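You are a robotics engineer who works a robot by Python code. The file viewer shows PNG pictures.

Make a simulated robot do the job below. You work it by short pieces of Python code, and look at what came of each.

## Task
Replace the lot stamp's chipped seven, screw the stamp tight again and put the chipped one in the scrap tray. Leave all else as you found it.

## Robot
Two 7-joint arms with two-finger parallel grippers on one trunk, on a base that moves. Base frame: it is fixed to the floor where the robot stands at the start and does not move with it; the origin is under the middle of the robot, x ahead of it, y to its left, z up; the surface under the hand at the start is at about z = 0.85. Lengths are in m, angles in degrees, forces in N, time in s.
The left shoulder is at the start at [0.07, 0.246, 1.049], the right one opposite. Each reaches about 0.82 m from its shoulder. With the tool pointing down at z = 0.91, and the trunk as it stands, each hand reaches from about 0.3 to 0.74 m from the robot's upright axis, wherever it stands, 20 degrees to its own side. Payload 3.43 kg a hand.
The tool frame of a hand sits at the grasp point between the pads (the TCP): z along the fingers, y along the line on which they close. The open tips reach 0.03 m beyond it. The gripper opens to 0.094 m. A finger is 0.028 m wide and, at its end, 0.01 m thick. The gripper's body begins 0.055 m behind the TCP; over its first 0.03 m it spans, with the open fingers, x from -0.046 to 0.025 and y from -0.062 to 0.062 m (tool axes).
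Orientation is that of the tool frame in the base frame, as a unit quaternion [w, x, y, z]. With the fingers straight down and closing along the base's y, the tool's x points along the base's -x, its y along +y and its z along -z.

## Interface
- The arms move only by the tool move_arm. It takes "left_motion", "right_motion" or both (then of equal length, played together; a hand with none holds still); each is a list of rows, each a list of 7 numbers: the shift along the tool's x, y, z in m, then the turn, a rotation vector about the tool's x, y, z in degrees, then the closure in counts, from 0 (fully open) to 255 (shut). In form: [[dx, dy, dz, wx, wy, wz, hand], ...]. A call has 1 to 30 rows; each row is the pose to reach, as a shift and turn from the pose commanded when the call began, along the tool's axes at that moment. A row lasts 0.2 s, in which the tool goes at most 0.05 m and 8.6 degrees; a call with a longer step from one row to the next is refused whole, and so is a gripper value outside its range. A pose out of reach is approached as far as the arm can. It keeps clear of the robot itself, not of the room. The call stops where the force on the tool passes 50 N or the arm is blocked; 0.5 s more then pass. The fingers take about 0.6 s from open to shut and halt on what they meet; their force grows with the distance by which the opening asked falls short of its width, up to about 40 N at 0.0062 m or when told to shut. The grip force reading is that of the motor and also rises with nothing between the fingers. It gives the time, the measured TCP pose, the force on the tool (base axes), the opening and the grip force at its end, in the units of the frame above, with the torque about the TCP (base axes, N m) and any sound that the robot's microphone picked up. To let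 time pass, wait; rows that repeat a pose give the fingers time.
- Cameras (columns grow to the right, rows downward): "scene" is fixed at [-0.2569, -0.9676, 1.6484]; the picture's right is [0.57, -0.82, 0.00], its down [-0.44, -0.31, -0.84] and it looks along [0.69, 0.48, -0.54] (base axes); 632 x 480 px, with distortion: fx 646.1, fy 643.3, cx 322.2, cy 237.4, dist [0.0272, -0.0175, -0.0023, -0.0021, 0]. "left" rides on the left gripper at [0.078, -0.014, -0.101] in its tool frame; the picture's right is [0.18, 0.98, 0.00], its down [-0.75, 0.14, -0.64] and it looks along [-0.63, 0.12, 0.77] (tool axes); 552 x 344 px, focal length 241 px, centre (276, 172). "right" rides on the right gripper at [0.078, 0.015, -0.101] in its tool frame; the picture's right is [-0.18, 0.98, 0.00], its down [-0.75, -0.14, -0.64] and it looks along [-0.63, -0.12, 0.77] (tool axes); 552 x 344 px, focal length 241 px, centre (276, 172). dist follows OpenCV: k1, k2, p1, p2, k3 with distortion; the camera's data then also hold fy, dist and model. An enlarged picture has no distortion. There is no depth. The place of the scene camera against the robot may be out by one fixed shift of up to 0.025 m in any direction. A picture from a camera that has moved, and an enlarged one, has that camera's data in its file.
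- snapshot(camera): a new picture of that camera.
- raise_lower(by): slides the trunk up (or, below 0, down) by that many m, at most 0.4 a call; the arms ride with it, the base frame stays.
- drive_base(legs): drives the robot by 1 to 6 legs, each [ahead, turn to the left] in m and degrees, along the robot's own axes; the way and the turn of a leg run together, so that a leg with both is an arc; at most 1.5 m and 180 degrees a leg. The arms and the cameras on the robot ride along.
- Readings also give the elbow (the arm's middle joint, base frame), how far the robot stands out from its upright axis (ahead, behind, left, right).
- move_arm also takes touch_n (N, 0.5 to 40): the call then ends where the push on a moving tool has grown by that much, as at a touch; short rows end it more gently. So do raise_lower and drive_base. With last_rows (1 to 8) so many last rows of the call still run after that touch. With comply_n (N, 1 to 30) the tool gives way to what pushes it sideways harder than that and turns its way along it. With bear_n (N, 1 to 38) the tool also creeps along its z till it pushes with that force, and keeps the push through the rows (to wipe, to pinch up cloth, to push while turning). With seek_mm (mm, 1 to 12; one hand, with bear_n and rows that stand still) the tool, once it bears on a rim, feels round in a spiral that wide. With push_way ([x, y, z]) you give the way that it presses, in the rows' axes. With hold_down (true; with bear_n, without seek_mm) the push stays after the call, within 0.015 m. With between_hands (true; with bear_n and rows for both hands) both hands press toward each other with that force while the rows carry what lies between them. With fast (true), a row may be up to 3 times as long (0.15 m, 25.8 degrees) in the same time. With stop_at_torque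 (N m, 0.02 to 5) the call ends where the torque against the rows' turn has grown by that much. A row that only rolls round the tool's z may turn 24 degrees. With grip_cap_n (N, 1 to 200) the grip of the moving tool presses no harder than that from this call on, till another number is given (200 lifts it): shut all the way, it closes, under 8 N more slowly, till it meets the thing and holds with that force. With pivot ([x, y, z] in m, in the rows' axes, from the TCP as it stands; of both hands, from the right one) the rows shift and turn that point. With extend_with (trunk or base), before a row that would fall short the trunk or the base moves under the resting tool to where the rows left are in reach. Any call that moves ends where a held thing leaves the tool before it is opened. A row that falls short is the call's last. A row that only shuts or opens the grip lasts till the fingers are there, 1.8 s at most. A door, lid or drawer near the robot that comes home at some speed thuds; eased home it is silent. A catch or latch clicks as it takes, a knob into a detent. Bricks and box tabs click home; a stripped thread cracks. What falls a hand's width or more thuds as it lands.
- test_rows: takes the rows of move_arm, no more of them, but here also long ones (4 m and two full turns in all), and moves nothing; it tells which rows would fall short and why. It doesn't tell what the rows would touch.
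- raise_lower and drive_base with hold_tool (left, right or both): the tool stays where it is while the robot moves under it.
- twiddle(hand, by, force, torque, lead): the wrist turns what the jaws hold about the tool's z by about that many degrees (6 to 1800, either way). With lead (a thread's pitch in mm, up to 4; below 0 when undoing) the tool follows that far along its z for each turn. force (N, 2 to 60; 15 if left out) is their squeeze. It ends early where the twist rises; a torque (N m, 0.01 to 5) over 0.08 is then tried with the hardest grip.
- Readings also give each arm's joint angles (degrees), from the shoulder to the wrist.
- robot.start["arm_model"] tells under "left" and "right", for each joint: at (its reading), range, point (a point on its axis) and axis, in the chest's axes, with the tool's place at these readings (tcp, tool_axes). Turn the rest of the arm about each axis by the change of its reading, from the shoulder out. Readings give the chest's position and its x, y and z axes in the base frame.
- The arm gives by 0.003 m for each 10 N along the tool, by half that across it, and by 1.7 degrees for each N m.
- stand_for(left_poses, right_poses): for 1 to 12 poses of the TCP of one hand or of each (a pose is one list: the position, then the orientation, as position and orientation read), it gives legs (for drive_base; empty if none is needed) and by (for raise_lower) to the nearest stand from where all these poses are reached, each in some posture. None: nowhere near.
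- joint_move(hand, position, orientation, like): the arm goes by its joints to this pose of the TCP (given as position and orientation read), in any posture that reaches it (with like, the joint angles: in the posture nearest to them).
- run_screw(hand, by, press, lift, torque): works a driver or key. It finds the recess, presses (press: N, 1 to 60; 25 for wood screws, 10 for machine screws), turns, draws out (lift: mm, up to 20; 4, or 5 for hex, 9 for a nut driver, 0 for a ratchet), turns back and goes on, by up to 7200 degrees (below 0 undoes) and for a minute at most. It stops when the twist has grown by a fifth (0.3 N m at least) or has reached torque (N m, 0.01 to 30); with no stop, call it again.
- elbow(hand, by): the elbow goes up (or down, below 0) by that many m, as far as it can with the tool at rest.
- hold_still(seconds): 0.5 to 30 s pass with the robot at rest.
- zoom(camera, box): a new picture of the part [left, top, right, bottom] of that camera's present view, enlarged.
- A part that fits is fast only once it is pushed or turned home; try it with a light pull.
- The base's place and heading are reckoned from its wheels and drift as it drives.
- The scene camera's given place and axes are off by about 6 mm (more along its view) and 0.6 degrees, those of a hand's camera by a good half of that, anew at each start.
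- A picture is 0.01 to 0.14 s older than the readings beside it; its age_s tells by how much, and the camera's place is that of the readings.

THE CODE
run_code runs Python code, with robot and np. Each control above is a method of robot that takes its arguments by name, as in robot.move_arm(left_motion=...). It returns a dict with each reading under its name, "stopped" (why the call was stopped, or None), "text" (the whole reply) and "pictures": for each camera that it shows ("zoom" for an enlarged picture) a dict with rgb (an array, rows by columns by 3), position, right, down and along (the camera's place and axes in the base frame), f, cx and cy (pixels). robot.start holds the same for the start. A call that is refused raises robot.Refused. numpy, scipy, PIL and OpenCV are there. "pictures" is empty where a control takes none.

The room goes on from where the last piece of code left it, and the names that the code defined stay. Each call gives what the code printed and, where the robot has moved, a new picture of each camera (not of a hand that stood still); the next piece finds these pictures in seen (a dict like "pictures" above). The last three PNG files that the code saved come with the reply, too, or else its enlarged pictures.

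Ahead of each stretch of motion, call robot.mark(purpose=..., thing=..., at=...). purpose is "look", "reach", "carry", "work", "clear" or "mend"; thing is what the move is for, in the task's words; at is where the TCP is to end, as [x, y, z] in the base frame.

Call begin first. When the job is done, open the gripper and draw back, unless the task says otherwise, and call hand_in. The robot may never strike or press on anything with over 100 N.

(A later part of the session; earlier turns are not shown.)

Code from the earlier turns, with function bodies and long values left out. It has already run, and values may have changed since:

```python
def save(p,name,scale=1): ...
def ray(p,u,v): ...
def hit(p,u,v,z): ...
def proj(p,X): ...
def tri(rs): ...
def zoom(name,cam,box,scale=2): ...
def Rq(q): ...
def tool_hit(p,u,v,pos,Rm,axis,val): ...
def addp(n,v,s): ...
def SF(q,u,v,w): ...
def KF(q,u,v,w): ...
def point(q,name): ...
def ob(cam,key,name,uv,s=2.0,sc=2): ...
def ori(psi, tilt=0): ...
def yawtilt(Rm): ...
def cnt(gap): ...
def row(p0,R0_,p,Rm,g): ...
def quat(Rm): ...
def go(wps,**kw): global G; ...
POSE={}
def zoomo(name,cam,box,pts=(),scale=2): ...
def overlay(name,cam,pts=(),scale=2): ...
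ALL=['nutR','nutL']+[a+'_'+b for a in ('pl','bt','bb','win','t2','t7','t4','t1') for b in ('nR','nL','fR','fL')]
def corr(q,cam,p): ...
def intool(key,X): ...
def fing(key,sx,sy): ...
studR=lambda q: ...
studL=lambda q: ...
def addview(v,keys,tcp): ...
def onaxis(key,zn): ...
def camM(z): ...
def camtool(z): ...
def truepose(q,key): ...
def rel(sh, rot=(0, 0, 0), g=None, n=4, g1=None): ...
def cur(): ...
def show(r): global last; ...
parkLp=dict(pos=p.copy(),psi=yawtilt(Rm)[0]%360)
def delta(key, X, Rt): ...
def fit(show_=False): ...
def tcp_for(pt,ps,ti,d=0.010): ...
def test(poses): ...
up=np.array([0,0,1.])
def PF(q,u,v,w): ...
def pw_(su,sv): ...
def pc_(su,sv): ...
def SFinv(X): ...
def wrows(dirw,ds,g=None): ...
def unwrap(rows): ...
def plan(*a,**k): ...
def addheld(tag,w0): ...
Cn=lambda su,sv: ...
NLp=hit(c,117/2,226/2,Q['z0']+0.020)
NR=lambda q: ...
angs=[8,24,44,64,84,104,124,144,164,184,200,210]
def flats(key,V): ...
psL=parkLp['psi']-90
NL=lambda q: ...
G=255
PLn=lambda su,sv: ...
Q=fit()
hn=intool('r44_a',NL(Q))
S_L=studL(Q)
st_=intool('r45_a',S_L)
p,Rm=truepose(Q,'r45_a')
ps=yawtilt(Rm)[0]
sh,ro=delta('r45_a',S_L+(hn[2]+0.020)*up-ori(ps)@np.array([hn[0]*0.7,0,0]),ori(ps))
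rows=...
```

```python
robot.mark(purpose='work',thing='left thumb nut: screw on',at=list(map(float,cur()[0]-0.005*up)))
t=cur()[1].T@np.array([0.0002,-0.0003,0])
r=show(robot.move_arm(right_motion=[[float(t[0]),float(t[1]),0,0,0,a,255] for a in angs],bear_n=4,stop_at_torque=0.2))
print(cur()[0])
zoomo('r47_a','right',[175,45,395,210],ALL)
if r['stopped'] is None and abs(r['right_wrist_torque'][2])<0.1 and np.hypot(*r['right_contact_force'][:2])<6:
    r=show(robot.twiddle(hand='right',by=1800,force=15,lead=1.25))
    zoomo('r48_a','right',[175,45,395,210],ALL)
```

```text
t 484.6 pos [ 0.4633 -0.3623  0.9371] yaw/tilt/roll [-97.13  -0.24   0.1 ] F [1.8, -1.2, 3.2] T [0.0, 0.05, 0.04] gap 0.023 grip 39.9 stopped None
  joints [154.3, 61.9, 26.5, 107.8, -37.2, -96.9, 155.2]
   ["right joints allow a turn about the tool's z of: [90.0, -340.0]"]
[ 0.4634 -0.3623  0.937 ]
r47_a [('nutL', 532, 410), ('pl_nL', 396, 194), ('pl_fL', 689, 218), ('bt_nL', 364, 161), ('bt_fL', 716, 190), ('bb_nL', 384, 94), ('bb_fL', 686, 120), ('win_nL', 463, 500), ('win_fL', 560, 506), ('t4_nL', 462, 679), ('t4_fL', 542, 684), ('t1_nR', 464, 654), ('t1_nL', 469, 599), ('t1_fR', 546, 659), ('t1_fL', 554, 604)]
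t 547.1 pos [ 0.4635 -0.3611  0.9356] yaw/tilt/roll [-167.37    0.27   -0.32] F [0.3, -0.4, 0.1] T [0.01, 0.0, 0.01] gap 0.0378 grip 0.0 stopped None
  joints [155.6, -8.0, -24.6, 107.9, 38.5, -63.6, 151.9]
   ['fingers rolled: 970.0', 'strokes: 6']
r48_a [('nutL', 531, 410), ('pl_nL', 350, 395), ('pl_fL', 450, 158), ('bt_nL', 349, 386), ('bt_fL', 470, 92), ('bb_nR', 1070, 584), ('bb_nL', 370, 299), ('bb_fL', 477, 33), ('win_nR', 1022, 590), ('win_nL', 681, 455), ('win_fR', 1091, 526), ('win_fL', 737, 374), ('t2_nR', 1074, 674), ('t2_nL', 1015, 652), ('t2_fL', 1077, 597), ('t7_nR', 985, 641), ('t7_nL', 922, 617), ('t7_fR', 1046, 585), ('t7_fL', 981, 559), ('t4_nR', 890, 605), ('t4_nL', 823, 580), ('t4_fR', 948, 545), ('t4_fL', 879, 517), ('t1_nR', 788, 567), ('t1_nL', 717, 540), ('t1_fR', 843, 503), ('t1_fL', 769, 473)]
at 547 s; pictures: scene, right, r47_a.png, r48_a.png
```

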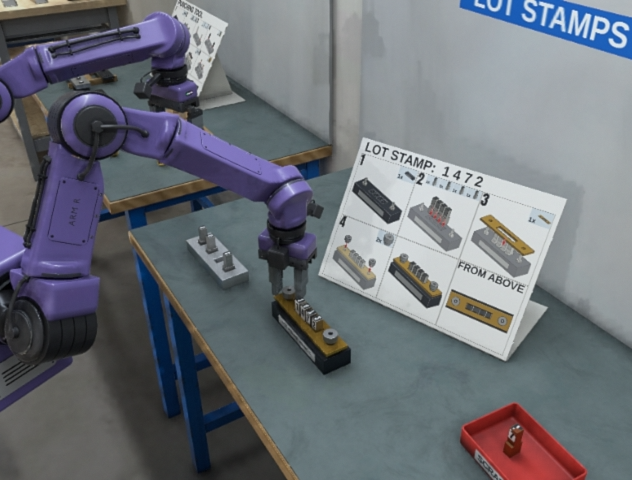

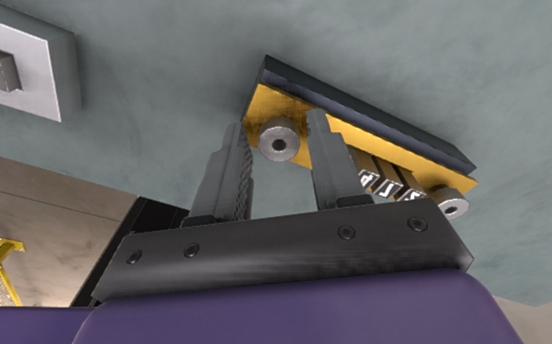

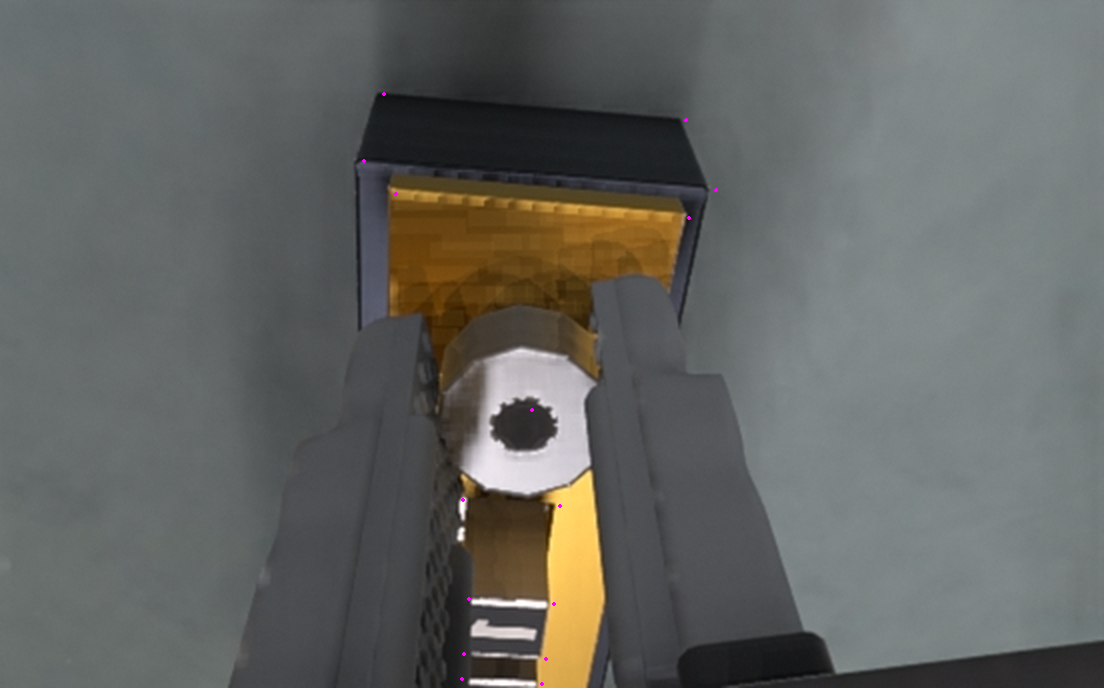

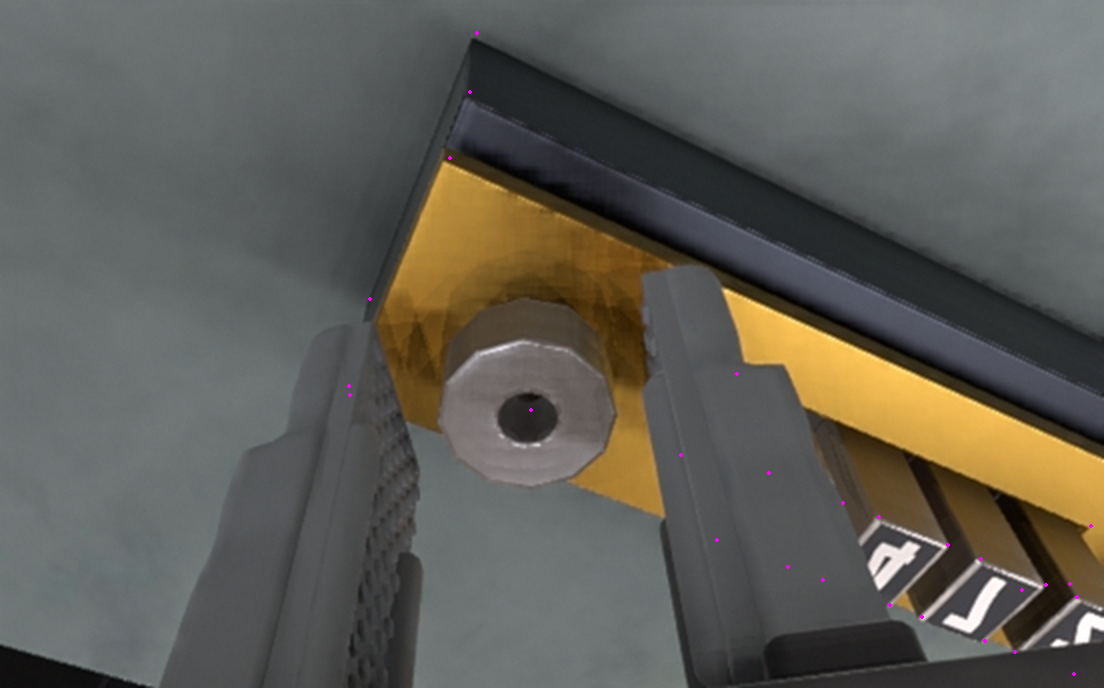

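```python
r=show(robot.twiddle(hand='right',by=900,force=15,lead=1.25))
zoomo('r49_a','right',[175,45,395,210],ALL)
zoomo('r49_b','right',[235,115,327,173],[],2)
zoomo('s49','scene',[255,260,375,380],['nutR','nutL','bt_nR','bt_fR','pl_nR','pl_fR','pl_nL','bt_nL'],2)
```

```text
t 596.2 pos [ 0.4637 -0.3627  0.9346] yaw/tilt/roll [27.41 -0.47  0.  ] F [0.7, 0.6, -0.3] T [0.01, 0.02, 0.04] gap 0.0369 grip 0.2 stopped it turns too hard, or the strokes slip, at about 0.37 N m
  joints [164.2, 24.8, -4.9, 108.1, -9.4, -64.8, -5.8]
   ['fingers rolled: 342.0', 'strokes: 6']
r49_a [('nutL', 512, 418), ('pl_nL', 708, 335), ('pl_fL', 533, 500), ('bt_nL', 723, 273), ('bt_fL', 511, 479), ('bb_nL', 694, 194), ('bb_fL', 510, 386), ('win_nL', 370, 175), ('win_fL', 303, 266), ('t7_nL', 16, 29), ('t4_nR', 74, 70), ('t4_nL', 184, 147), ('t4_fR', 23, 169), ('t4_fL', 129, 238), ('t1_nR', 234, 183), ('t1_nL', 330, 250), ('t1_fR', 178, 269), ('t1_fL', 270, 329)]
r49_b []
s49 [('nutR', 751, 587), ('nutL', 428, 241), ('bt_nR', 697, 806), ('bt_fR', 913, 712), ('pl_nR', 721, 754), ('pl_fR', 891, 681), ('pl_nL', 305, 287), ('bt_nL', 285, 335)]
at 596 s; pictures: scene, right, r49_a.png, r49_b.png, s49.png
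```

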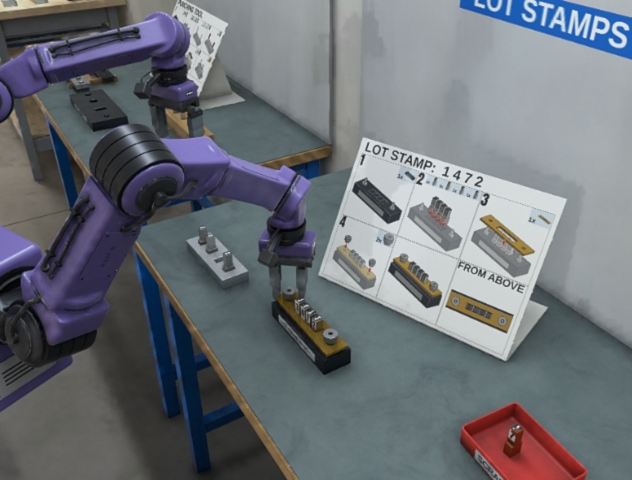

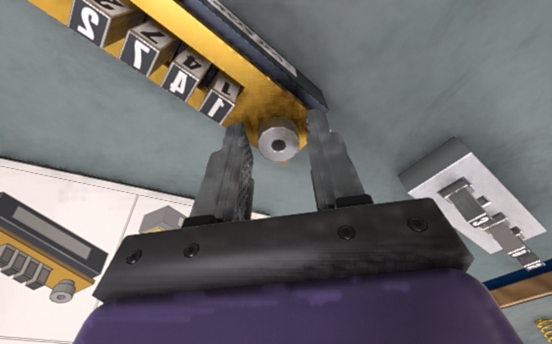

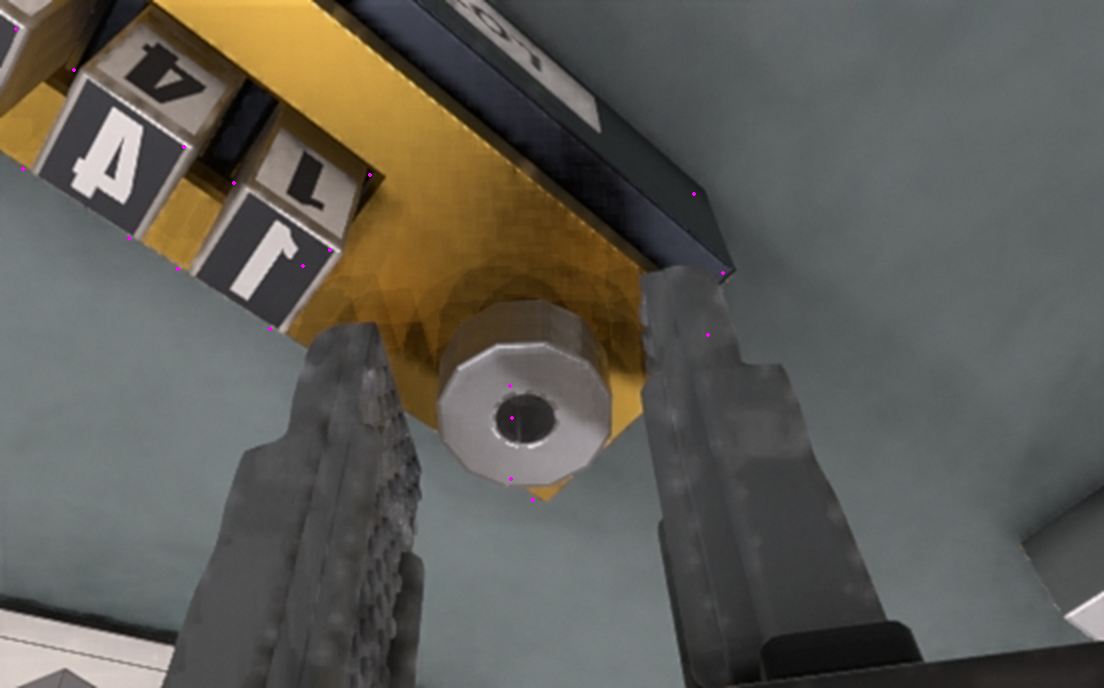

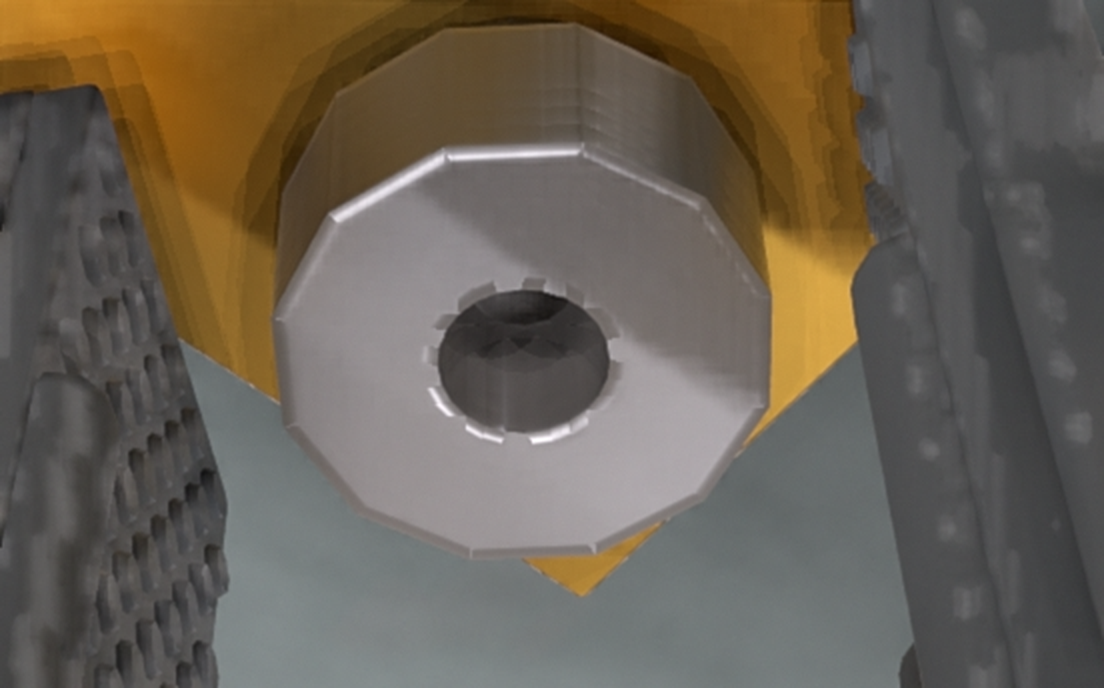

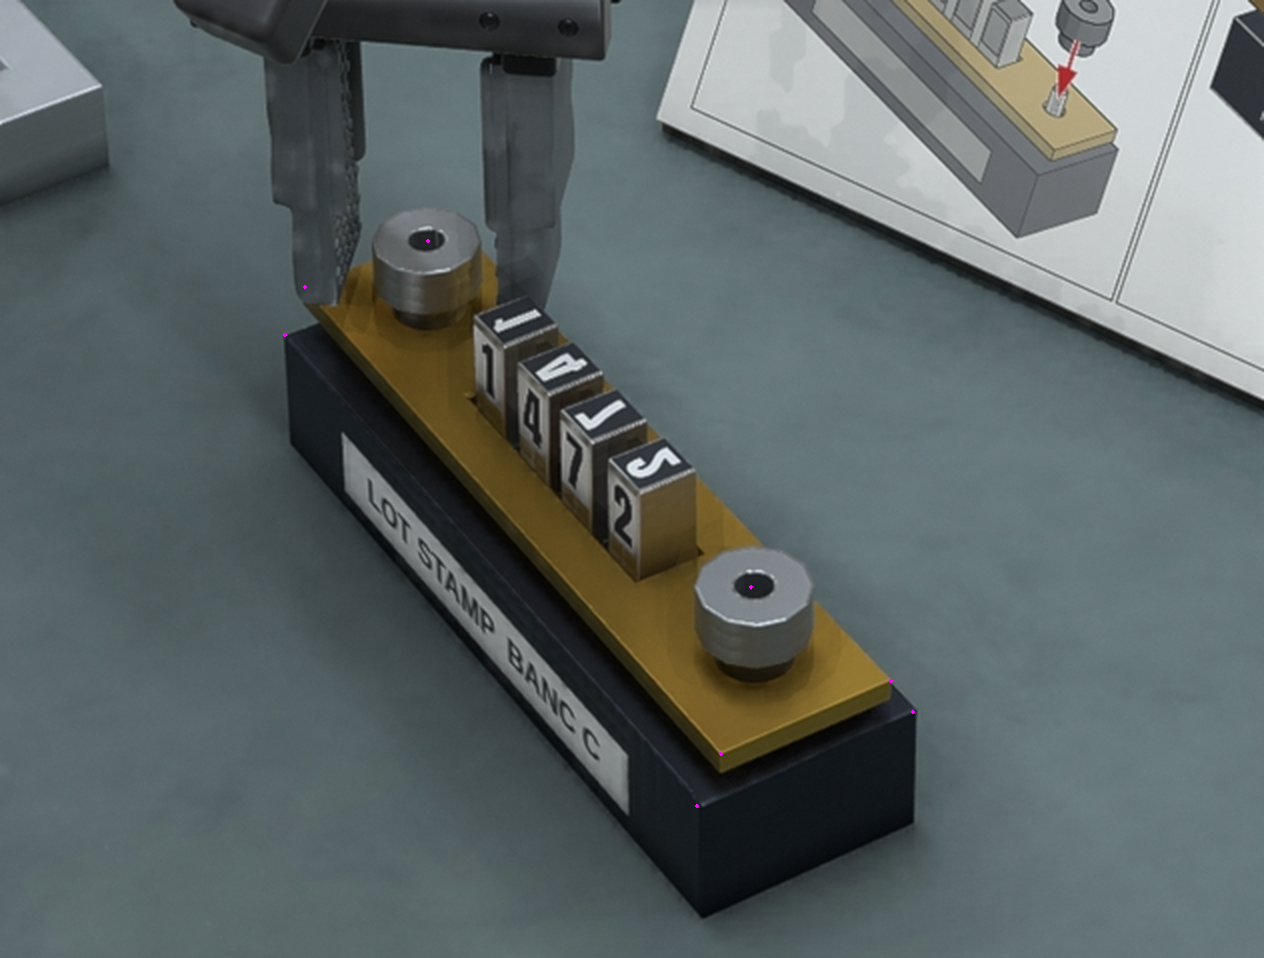

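```python
e=flats('r49_b',[(444,148),(583,143),(703,197),(769,295),(768,407),(703,499),(595,553),(472,557),(357,514),(285,428),(276,320),(331,216)])
r=show(robot.move_arm(right_motion=[[0,0,0,0,0,float(-e),cnt(0.032)],[0,0,0,0,0,float(-e),cnt(0.032)],[0,0,0,0,0,float(-e),255]])); G=255
y0=yawtilt(cur()[1])[0]
T0=r['right_wrist_torque'][2]
r=show(robot.move_arm(right_motion=[[0,0,0,0,0,a,255] for a in np.arange(1.5,16.6,1.5).tolist()],stop_at_torque=float(max(0.05,0.42-max(T0,0)))))
print('turned',y0-yawtilt(cur()[1])[0])
zoomo('r50_b','right',[235,115,327,173],[],2)
zoomo('s50','scene',[255,260,375,380],['nutR','nutL','bt_nR','bt_fR','pl_nR','pl_fR','pl_nL','bt_nL'],2)
```

```text
vertex angle 4.419623360034572 turn psi by -7.915953087818906 centre in tool [-0.0011  0.      0.02  ] radius 0.013041079570953058
t 597.4 pos [ 0.464  -0.3625  0.9344] yaw/tilt/roll [19.34 -0.56 -0.1 ] F [-1.1, 1.1, -0.1] T [0.03, 0.02, -0.06] gap 0.0239 grip 40.0 stopped None
  joints [163.9, 22.5, -6.1, 108.1, -6.7, -63.7, -0.4]
   ["right joints allow a turn about the tool's z of: [190.0, -220.0]"]
t 601.4 pos [ 0.464  -0.3625  0.9344] yaw/tilt/roll [ 3.32 -0.57 -0.02] F [-1.4, 1.4, -2.0] T [-0.02, -0.02, 0.28] gap 0.0239 grip 40.0 stopped None
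  joints [163.3, 18.0, -8.6, 108.2, -1.2, -62.0, 10.6]
   ["right joints allow a turn about the tool's z of: [180.0, -230.0]"]
turned 16.045974620167424
r50_b []
s50 [('nutR', 751, 587), ('nutL', 428, 241), ('bt_nR', 697, 806), ('bt_fR', 913, 712), ('pl_nR', 721, 754), ('pl_fR', 891, 681), ('pl_nL', 305, 287), ('bt_nL', 285, 335)]
at 601 s; pictures: scene, right, r50_b.png, s50.png
```

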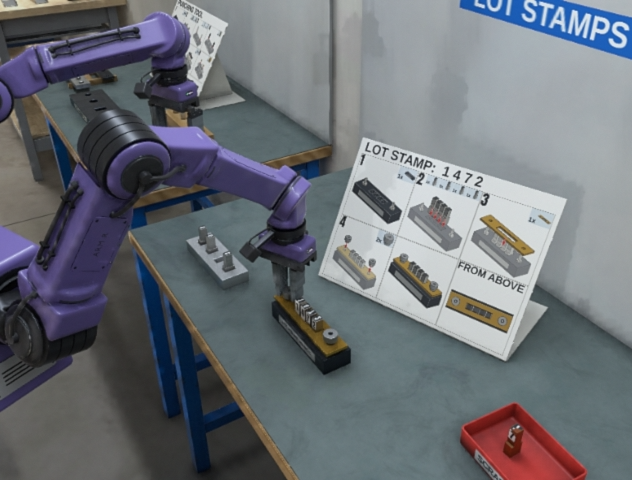

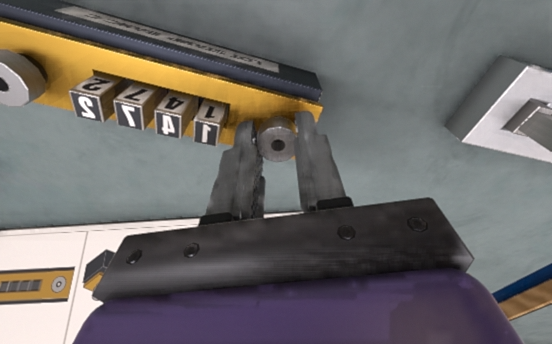

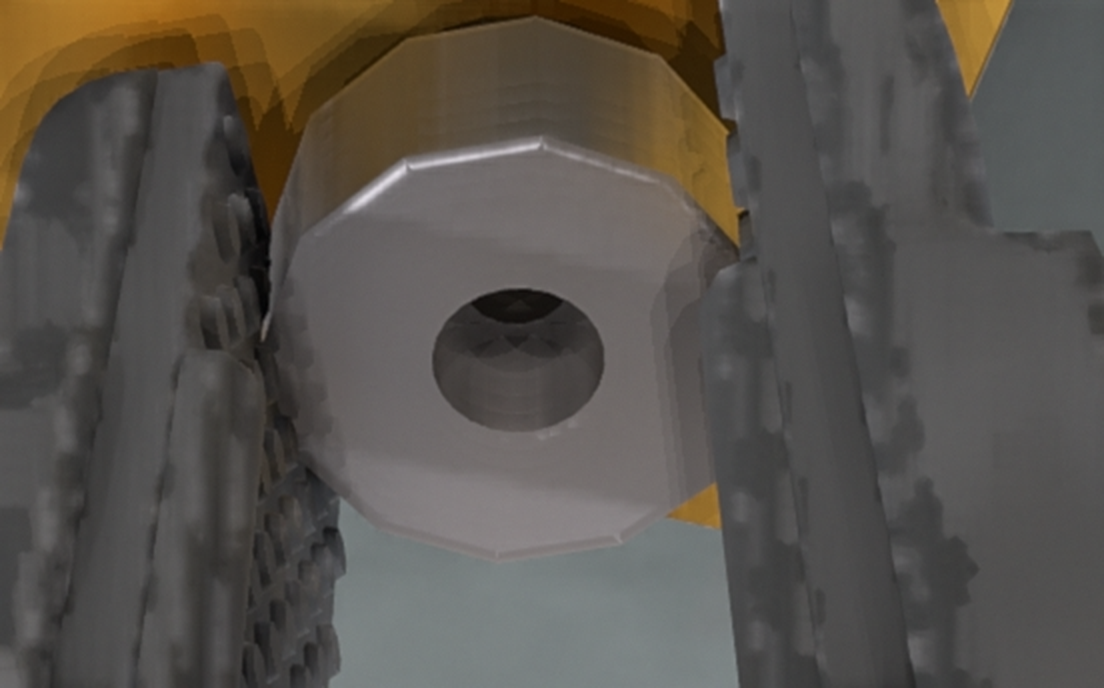

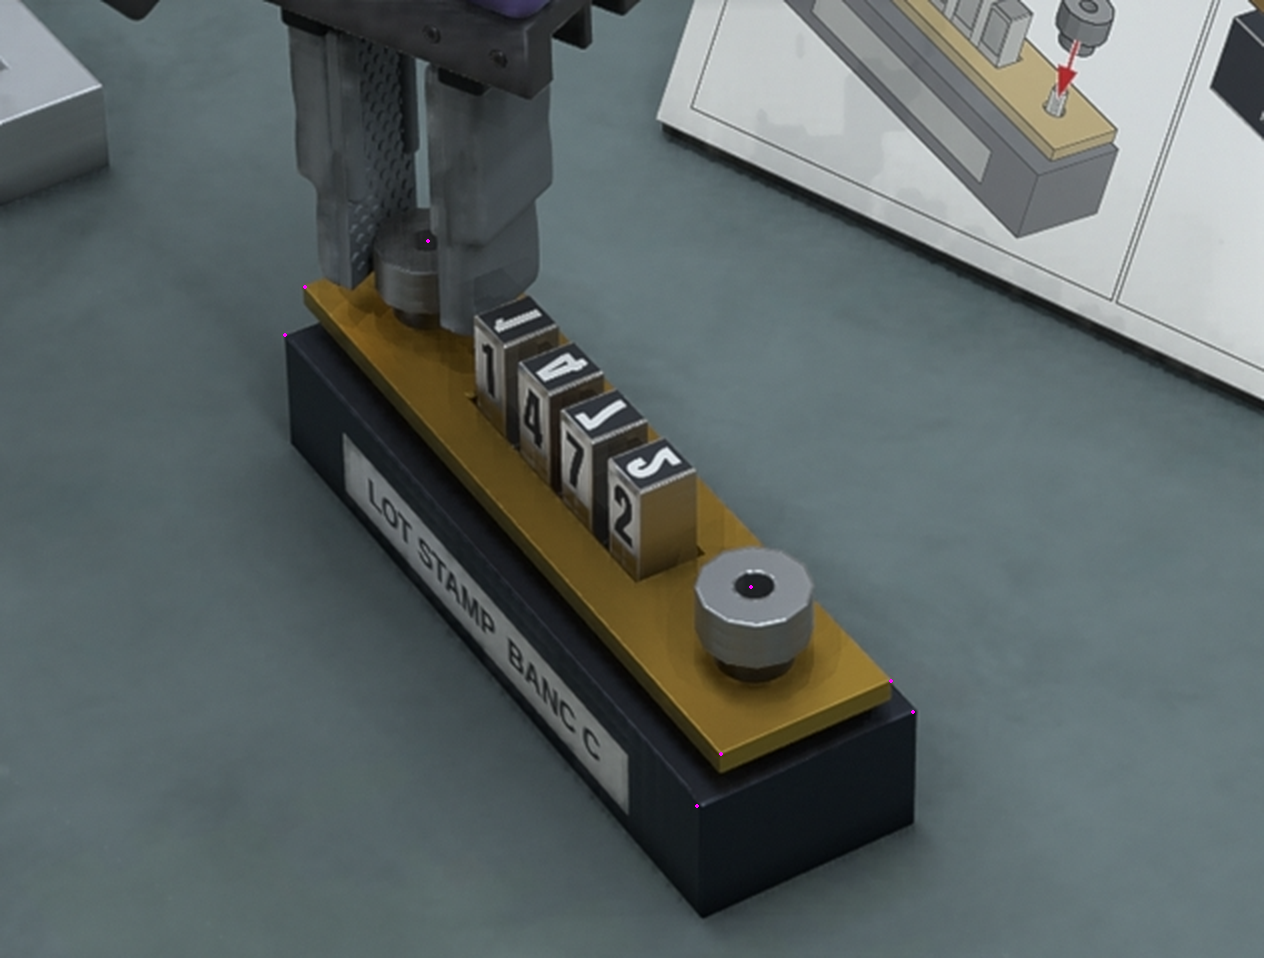

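```python
y0=yawtilt(cur()[1])[0]
r=show(robot.move_arm(right_motion=[[0,0,0,0,0,a,255] for a in np.arange(1.5,18.1,1.5).tolist()],stop_at_torque=0.15))
print('turned',y0-yawtilt(cur()[1])[0])
zoomo('r51_b','right',[235,115,327,173],[],2)
zoomo('s51','scene',[255,260,375,380],['nutR','nutL','bt_nR','bt_fR','pl_nR','pl_fR','pl_nL','bt_nL'],2)
```

```text
t 603.6 pos [ 0.4641 -0.3625  0.9344] yaw/tilt/roll [-2.18 -0.46  0.01] F [-2.0, 0.5, 0.6] T [0.01, -0.03, 0.03] gap 0.0239 grip 40.2 stopped stopped in row 5 (right hand): the torque grew by the amount asked; the commanded pose is now the measured one
  joints [162.9, 16.4, -9.4, 108.1, 0.7, -61.5, 14.3]
   ["right joints allow a turn about the tool's z of: [170.0, -240.0]"]
turned 5.482876574890174
r51_b []
s51 [('nutR', 751, 587), ('nutL', 428, 241), ('bt_nR', 697, 806), ('bt_fR', 913, 712), ('pl_nR', 721, 754), ('pl_fR', 891, 681), ('pl_nL', 305, 287), ('bt_nL', 285, 335)]
at 604 s; pictures: scene, right, r51_b.png, s51.png
```

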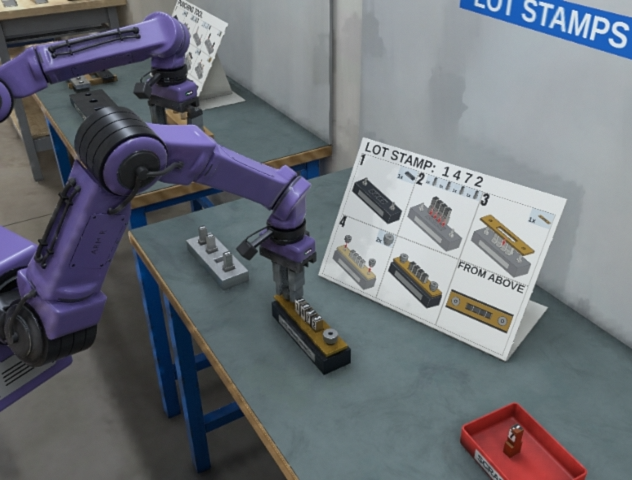

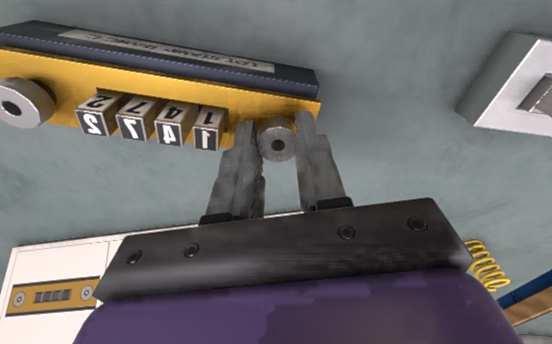

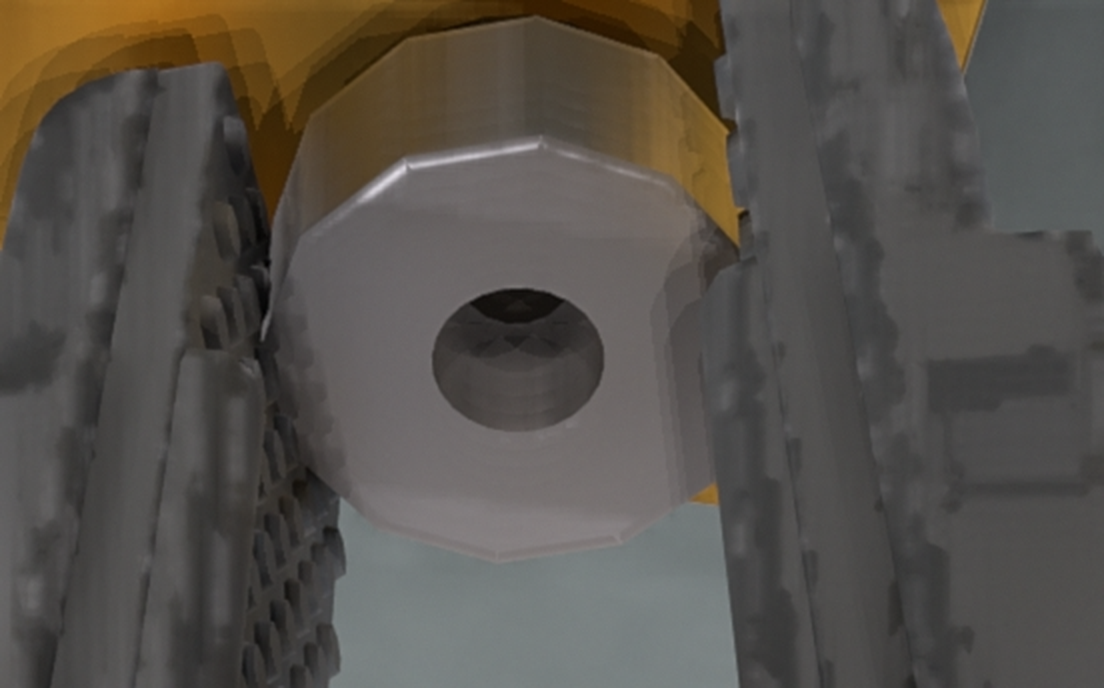

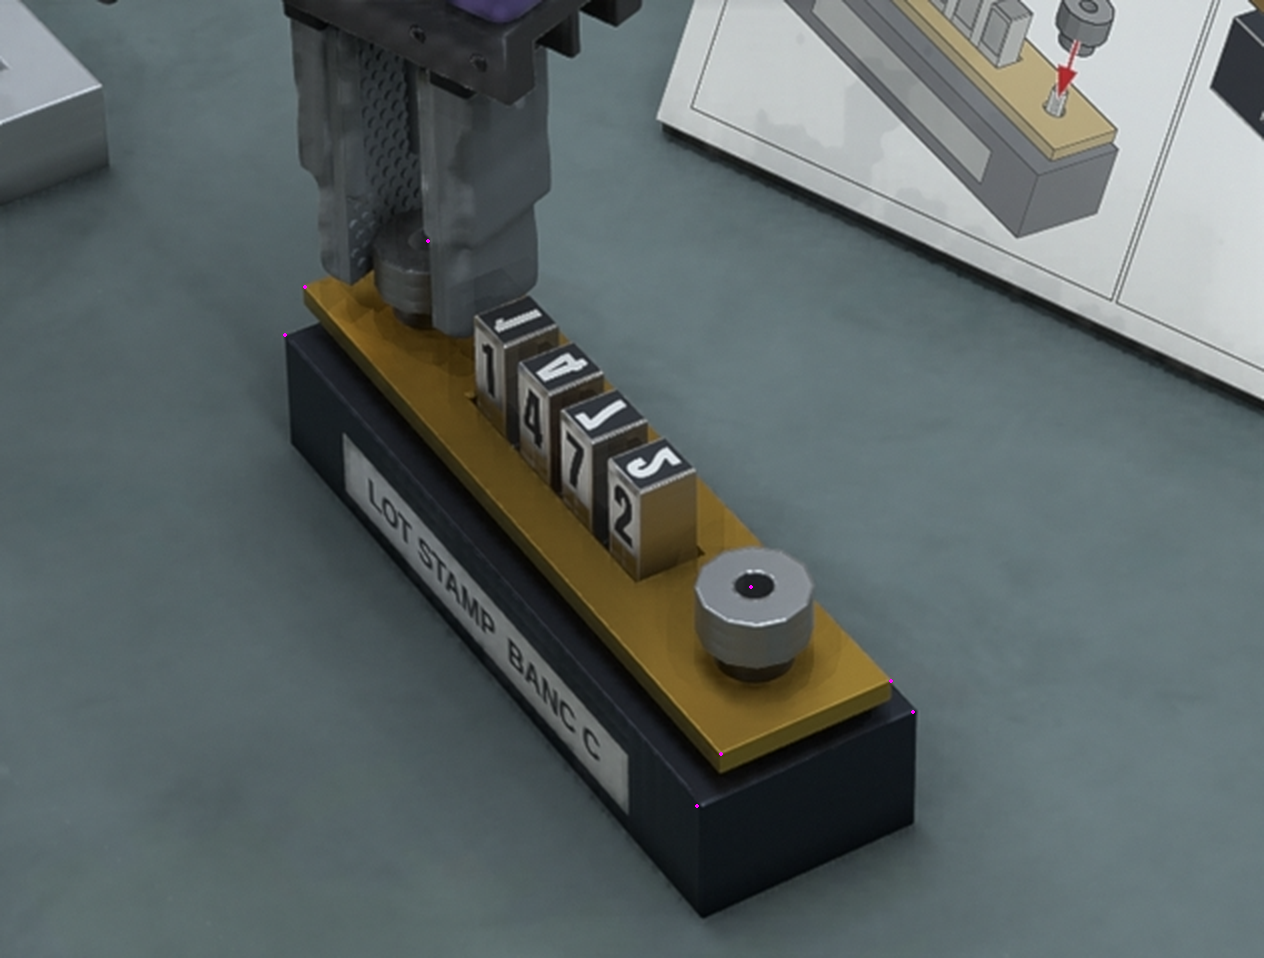

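```python
p,Rm=cur(); ps=yawtilt(Rm)[0]
end=p+np.array([-0.045,-0.015,0.15])
robot.mark(purpose='clear',thing='lot stamp',at=list(map(float,end)))
r=show(robot.move_arm(right_motion=[[0,0,0,0,0,0,cnt(0.035)]])); G=cnt(0.035)
r=go([(p+0.035*up,ps,0,G),(p+np.array([-0.012,-0.004,0.085]),ps,0,cnt(0.07)),(end,ps,0,0)],step=0.035)
zoomo('s52','scene',[170,210,390,385],[],2)
zoomo('r52','right',[40,20,340,207],[],2)
zoomo('s53','scene',[450,385,610,480],[],1.2)
```

```text
t 605.0 pos [ 0.4621 -0.3633  0.9341] yaw/tilt/roll [-1.95 -0.35 -0.11] F [-0.2, 0.1, -0.5] T [0.02, 0.02, -0.02] gap 0.0349 grip 0.0 stopped None
  joints [163.0, 16.4, -9.4, 108.2, 0.6, -61.4, 14.2]
   ["right joints allow a turn about the tool's z of: [170.0, -240.0]"]
t 606.7 pos [ 0.42   -0.3777  1.0826] yaw/tilt/roll [-2.06 -0.12 -0.11] F [0.5, 0.2, -0.9] T [-0.02, 0.02, 0.02] gap 0.0918 grip 0.0 stopped None
  joints [169.8, -14.5, -33.0, 103.1, 45.2, -91.3, -6.8]
   ["right joints allow a turn about the tool's z of: [30.0, -160.0]"]
s52 []
r52 []
s53 []
at 607 s; pictures: scene, right, s52.png, r52.png, s53.png
```

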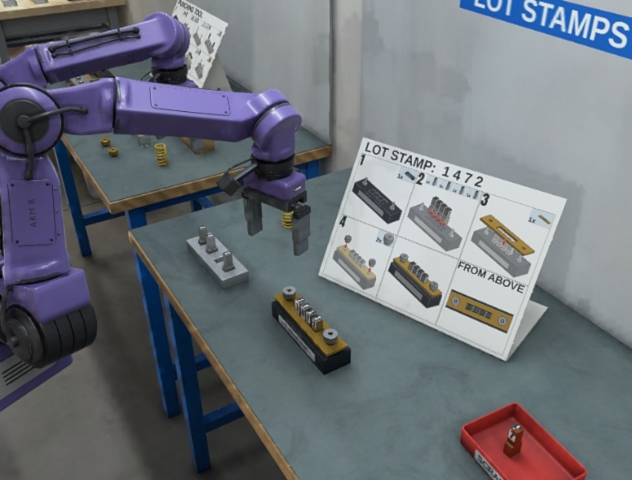

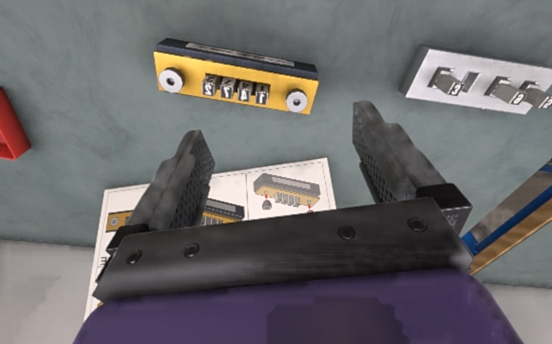

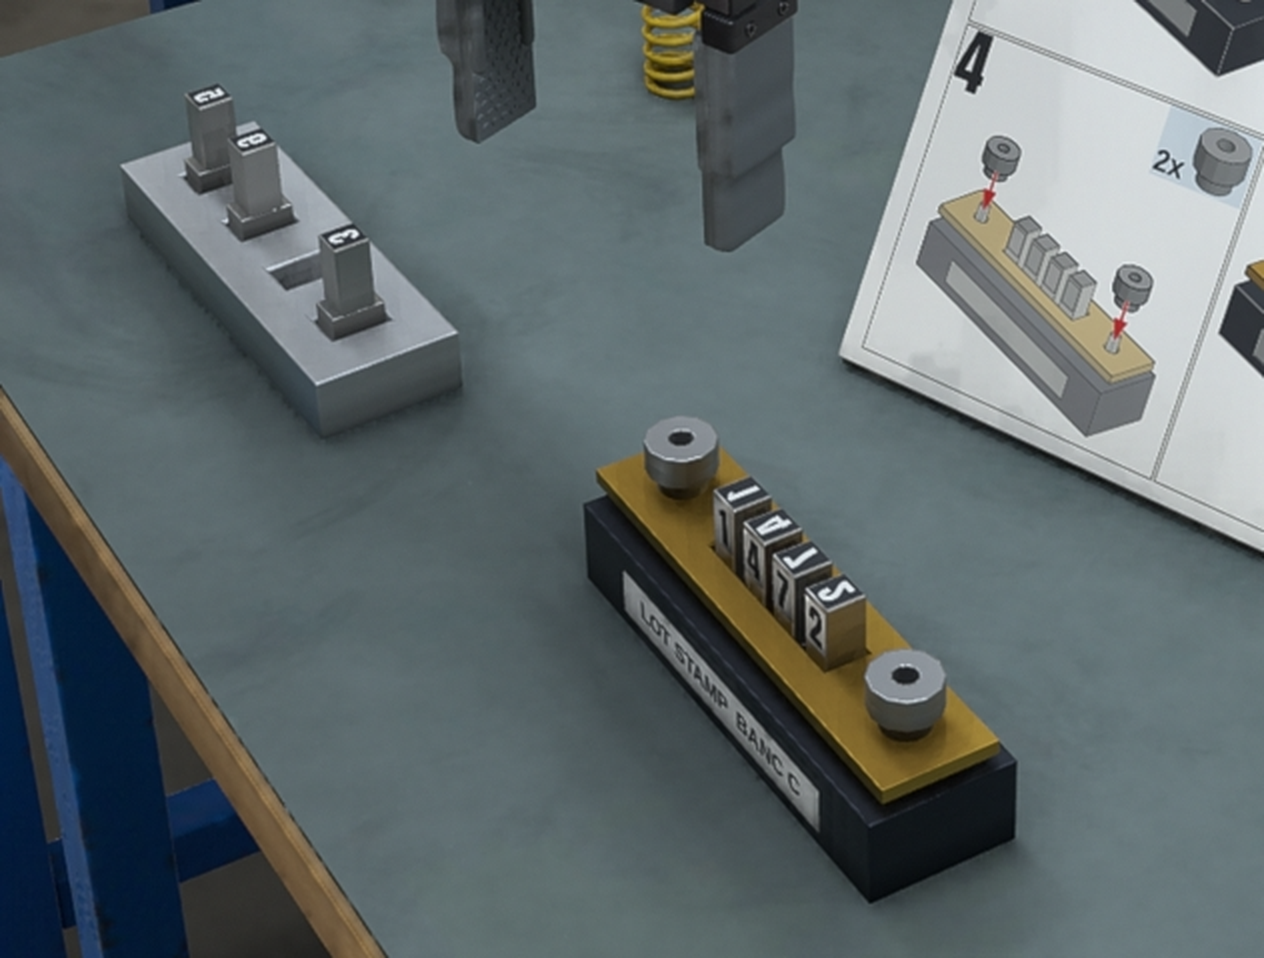

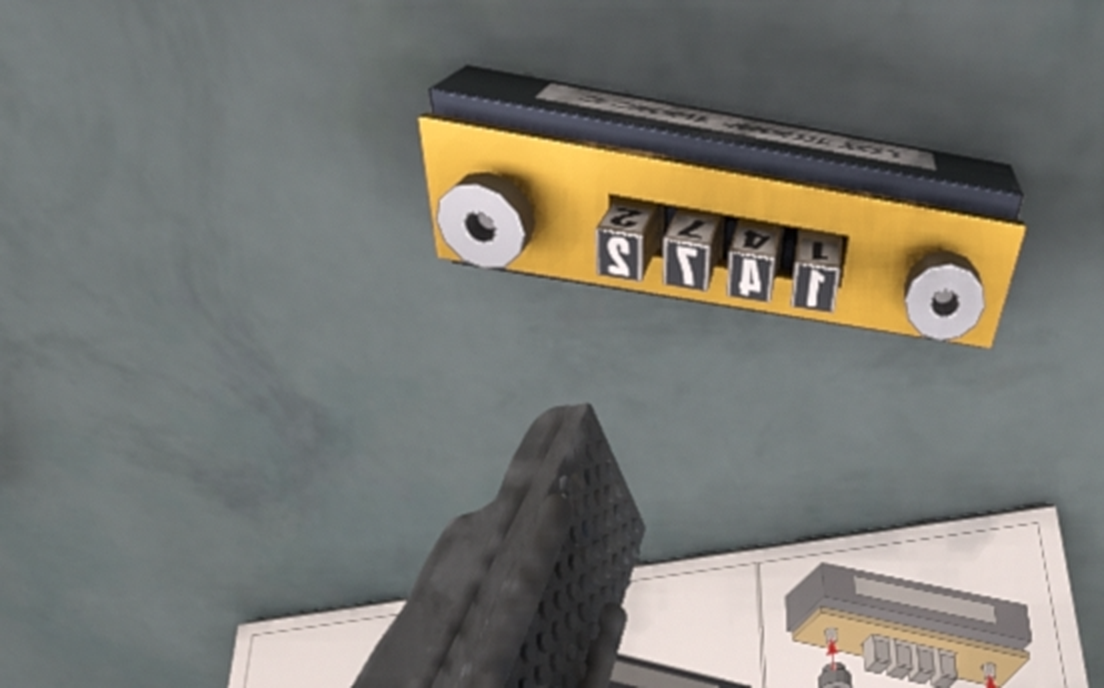

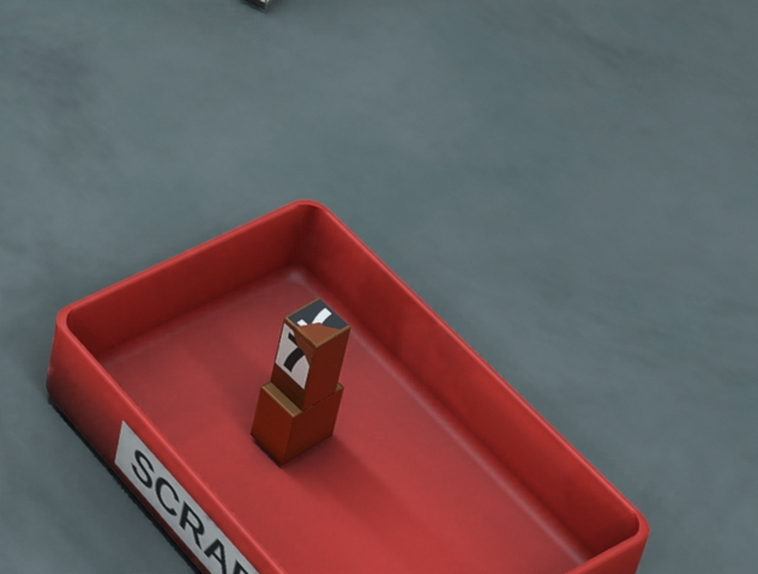

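Request:
hand_in()

```text
Handed in.
```

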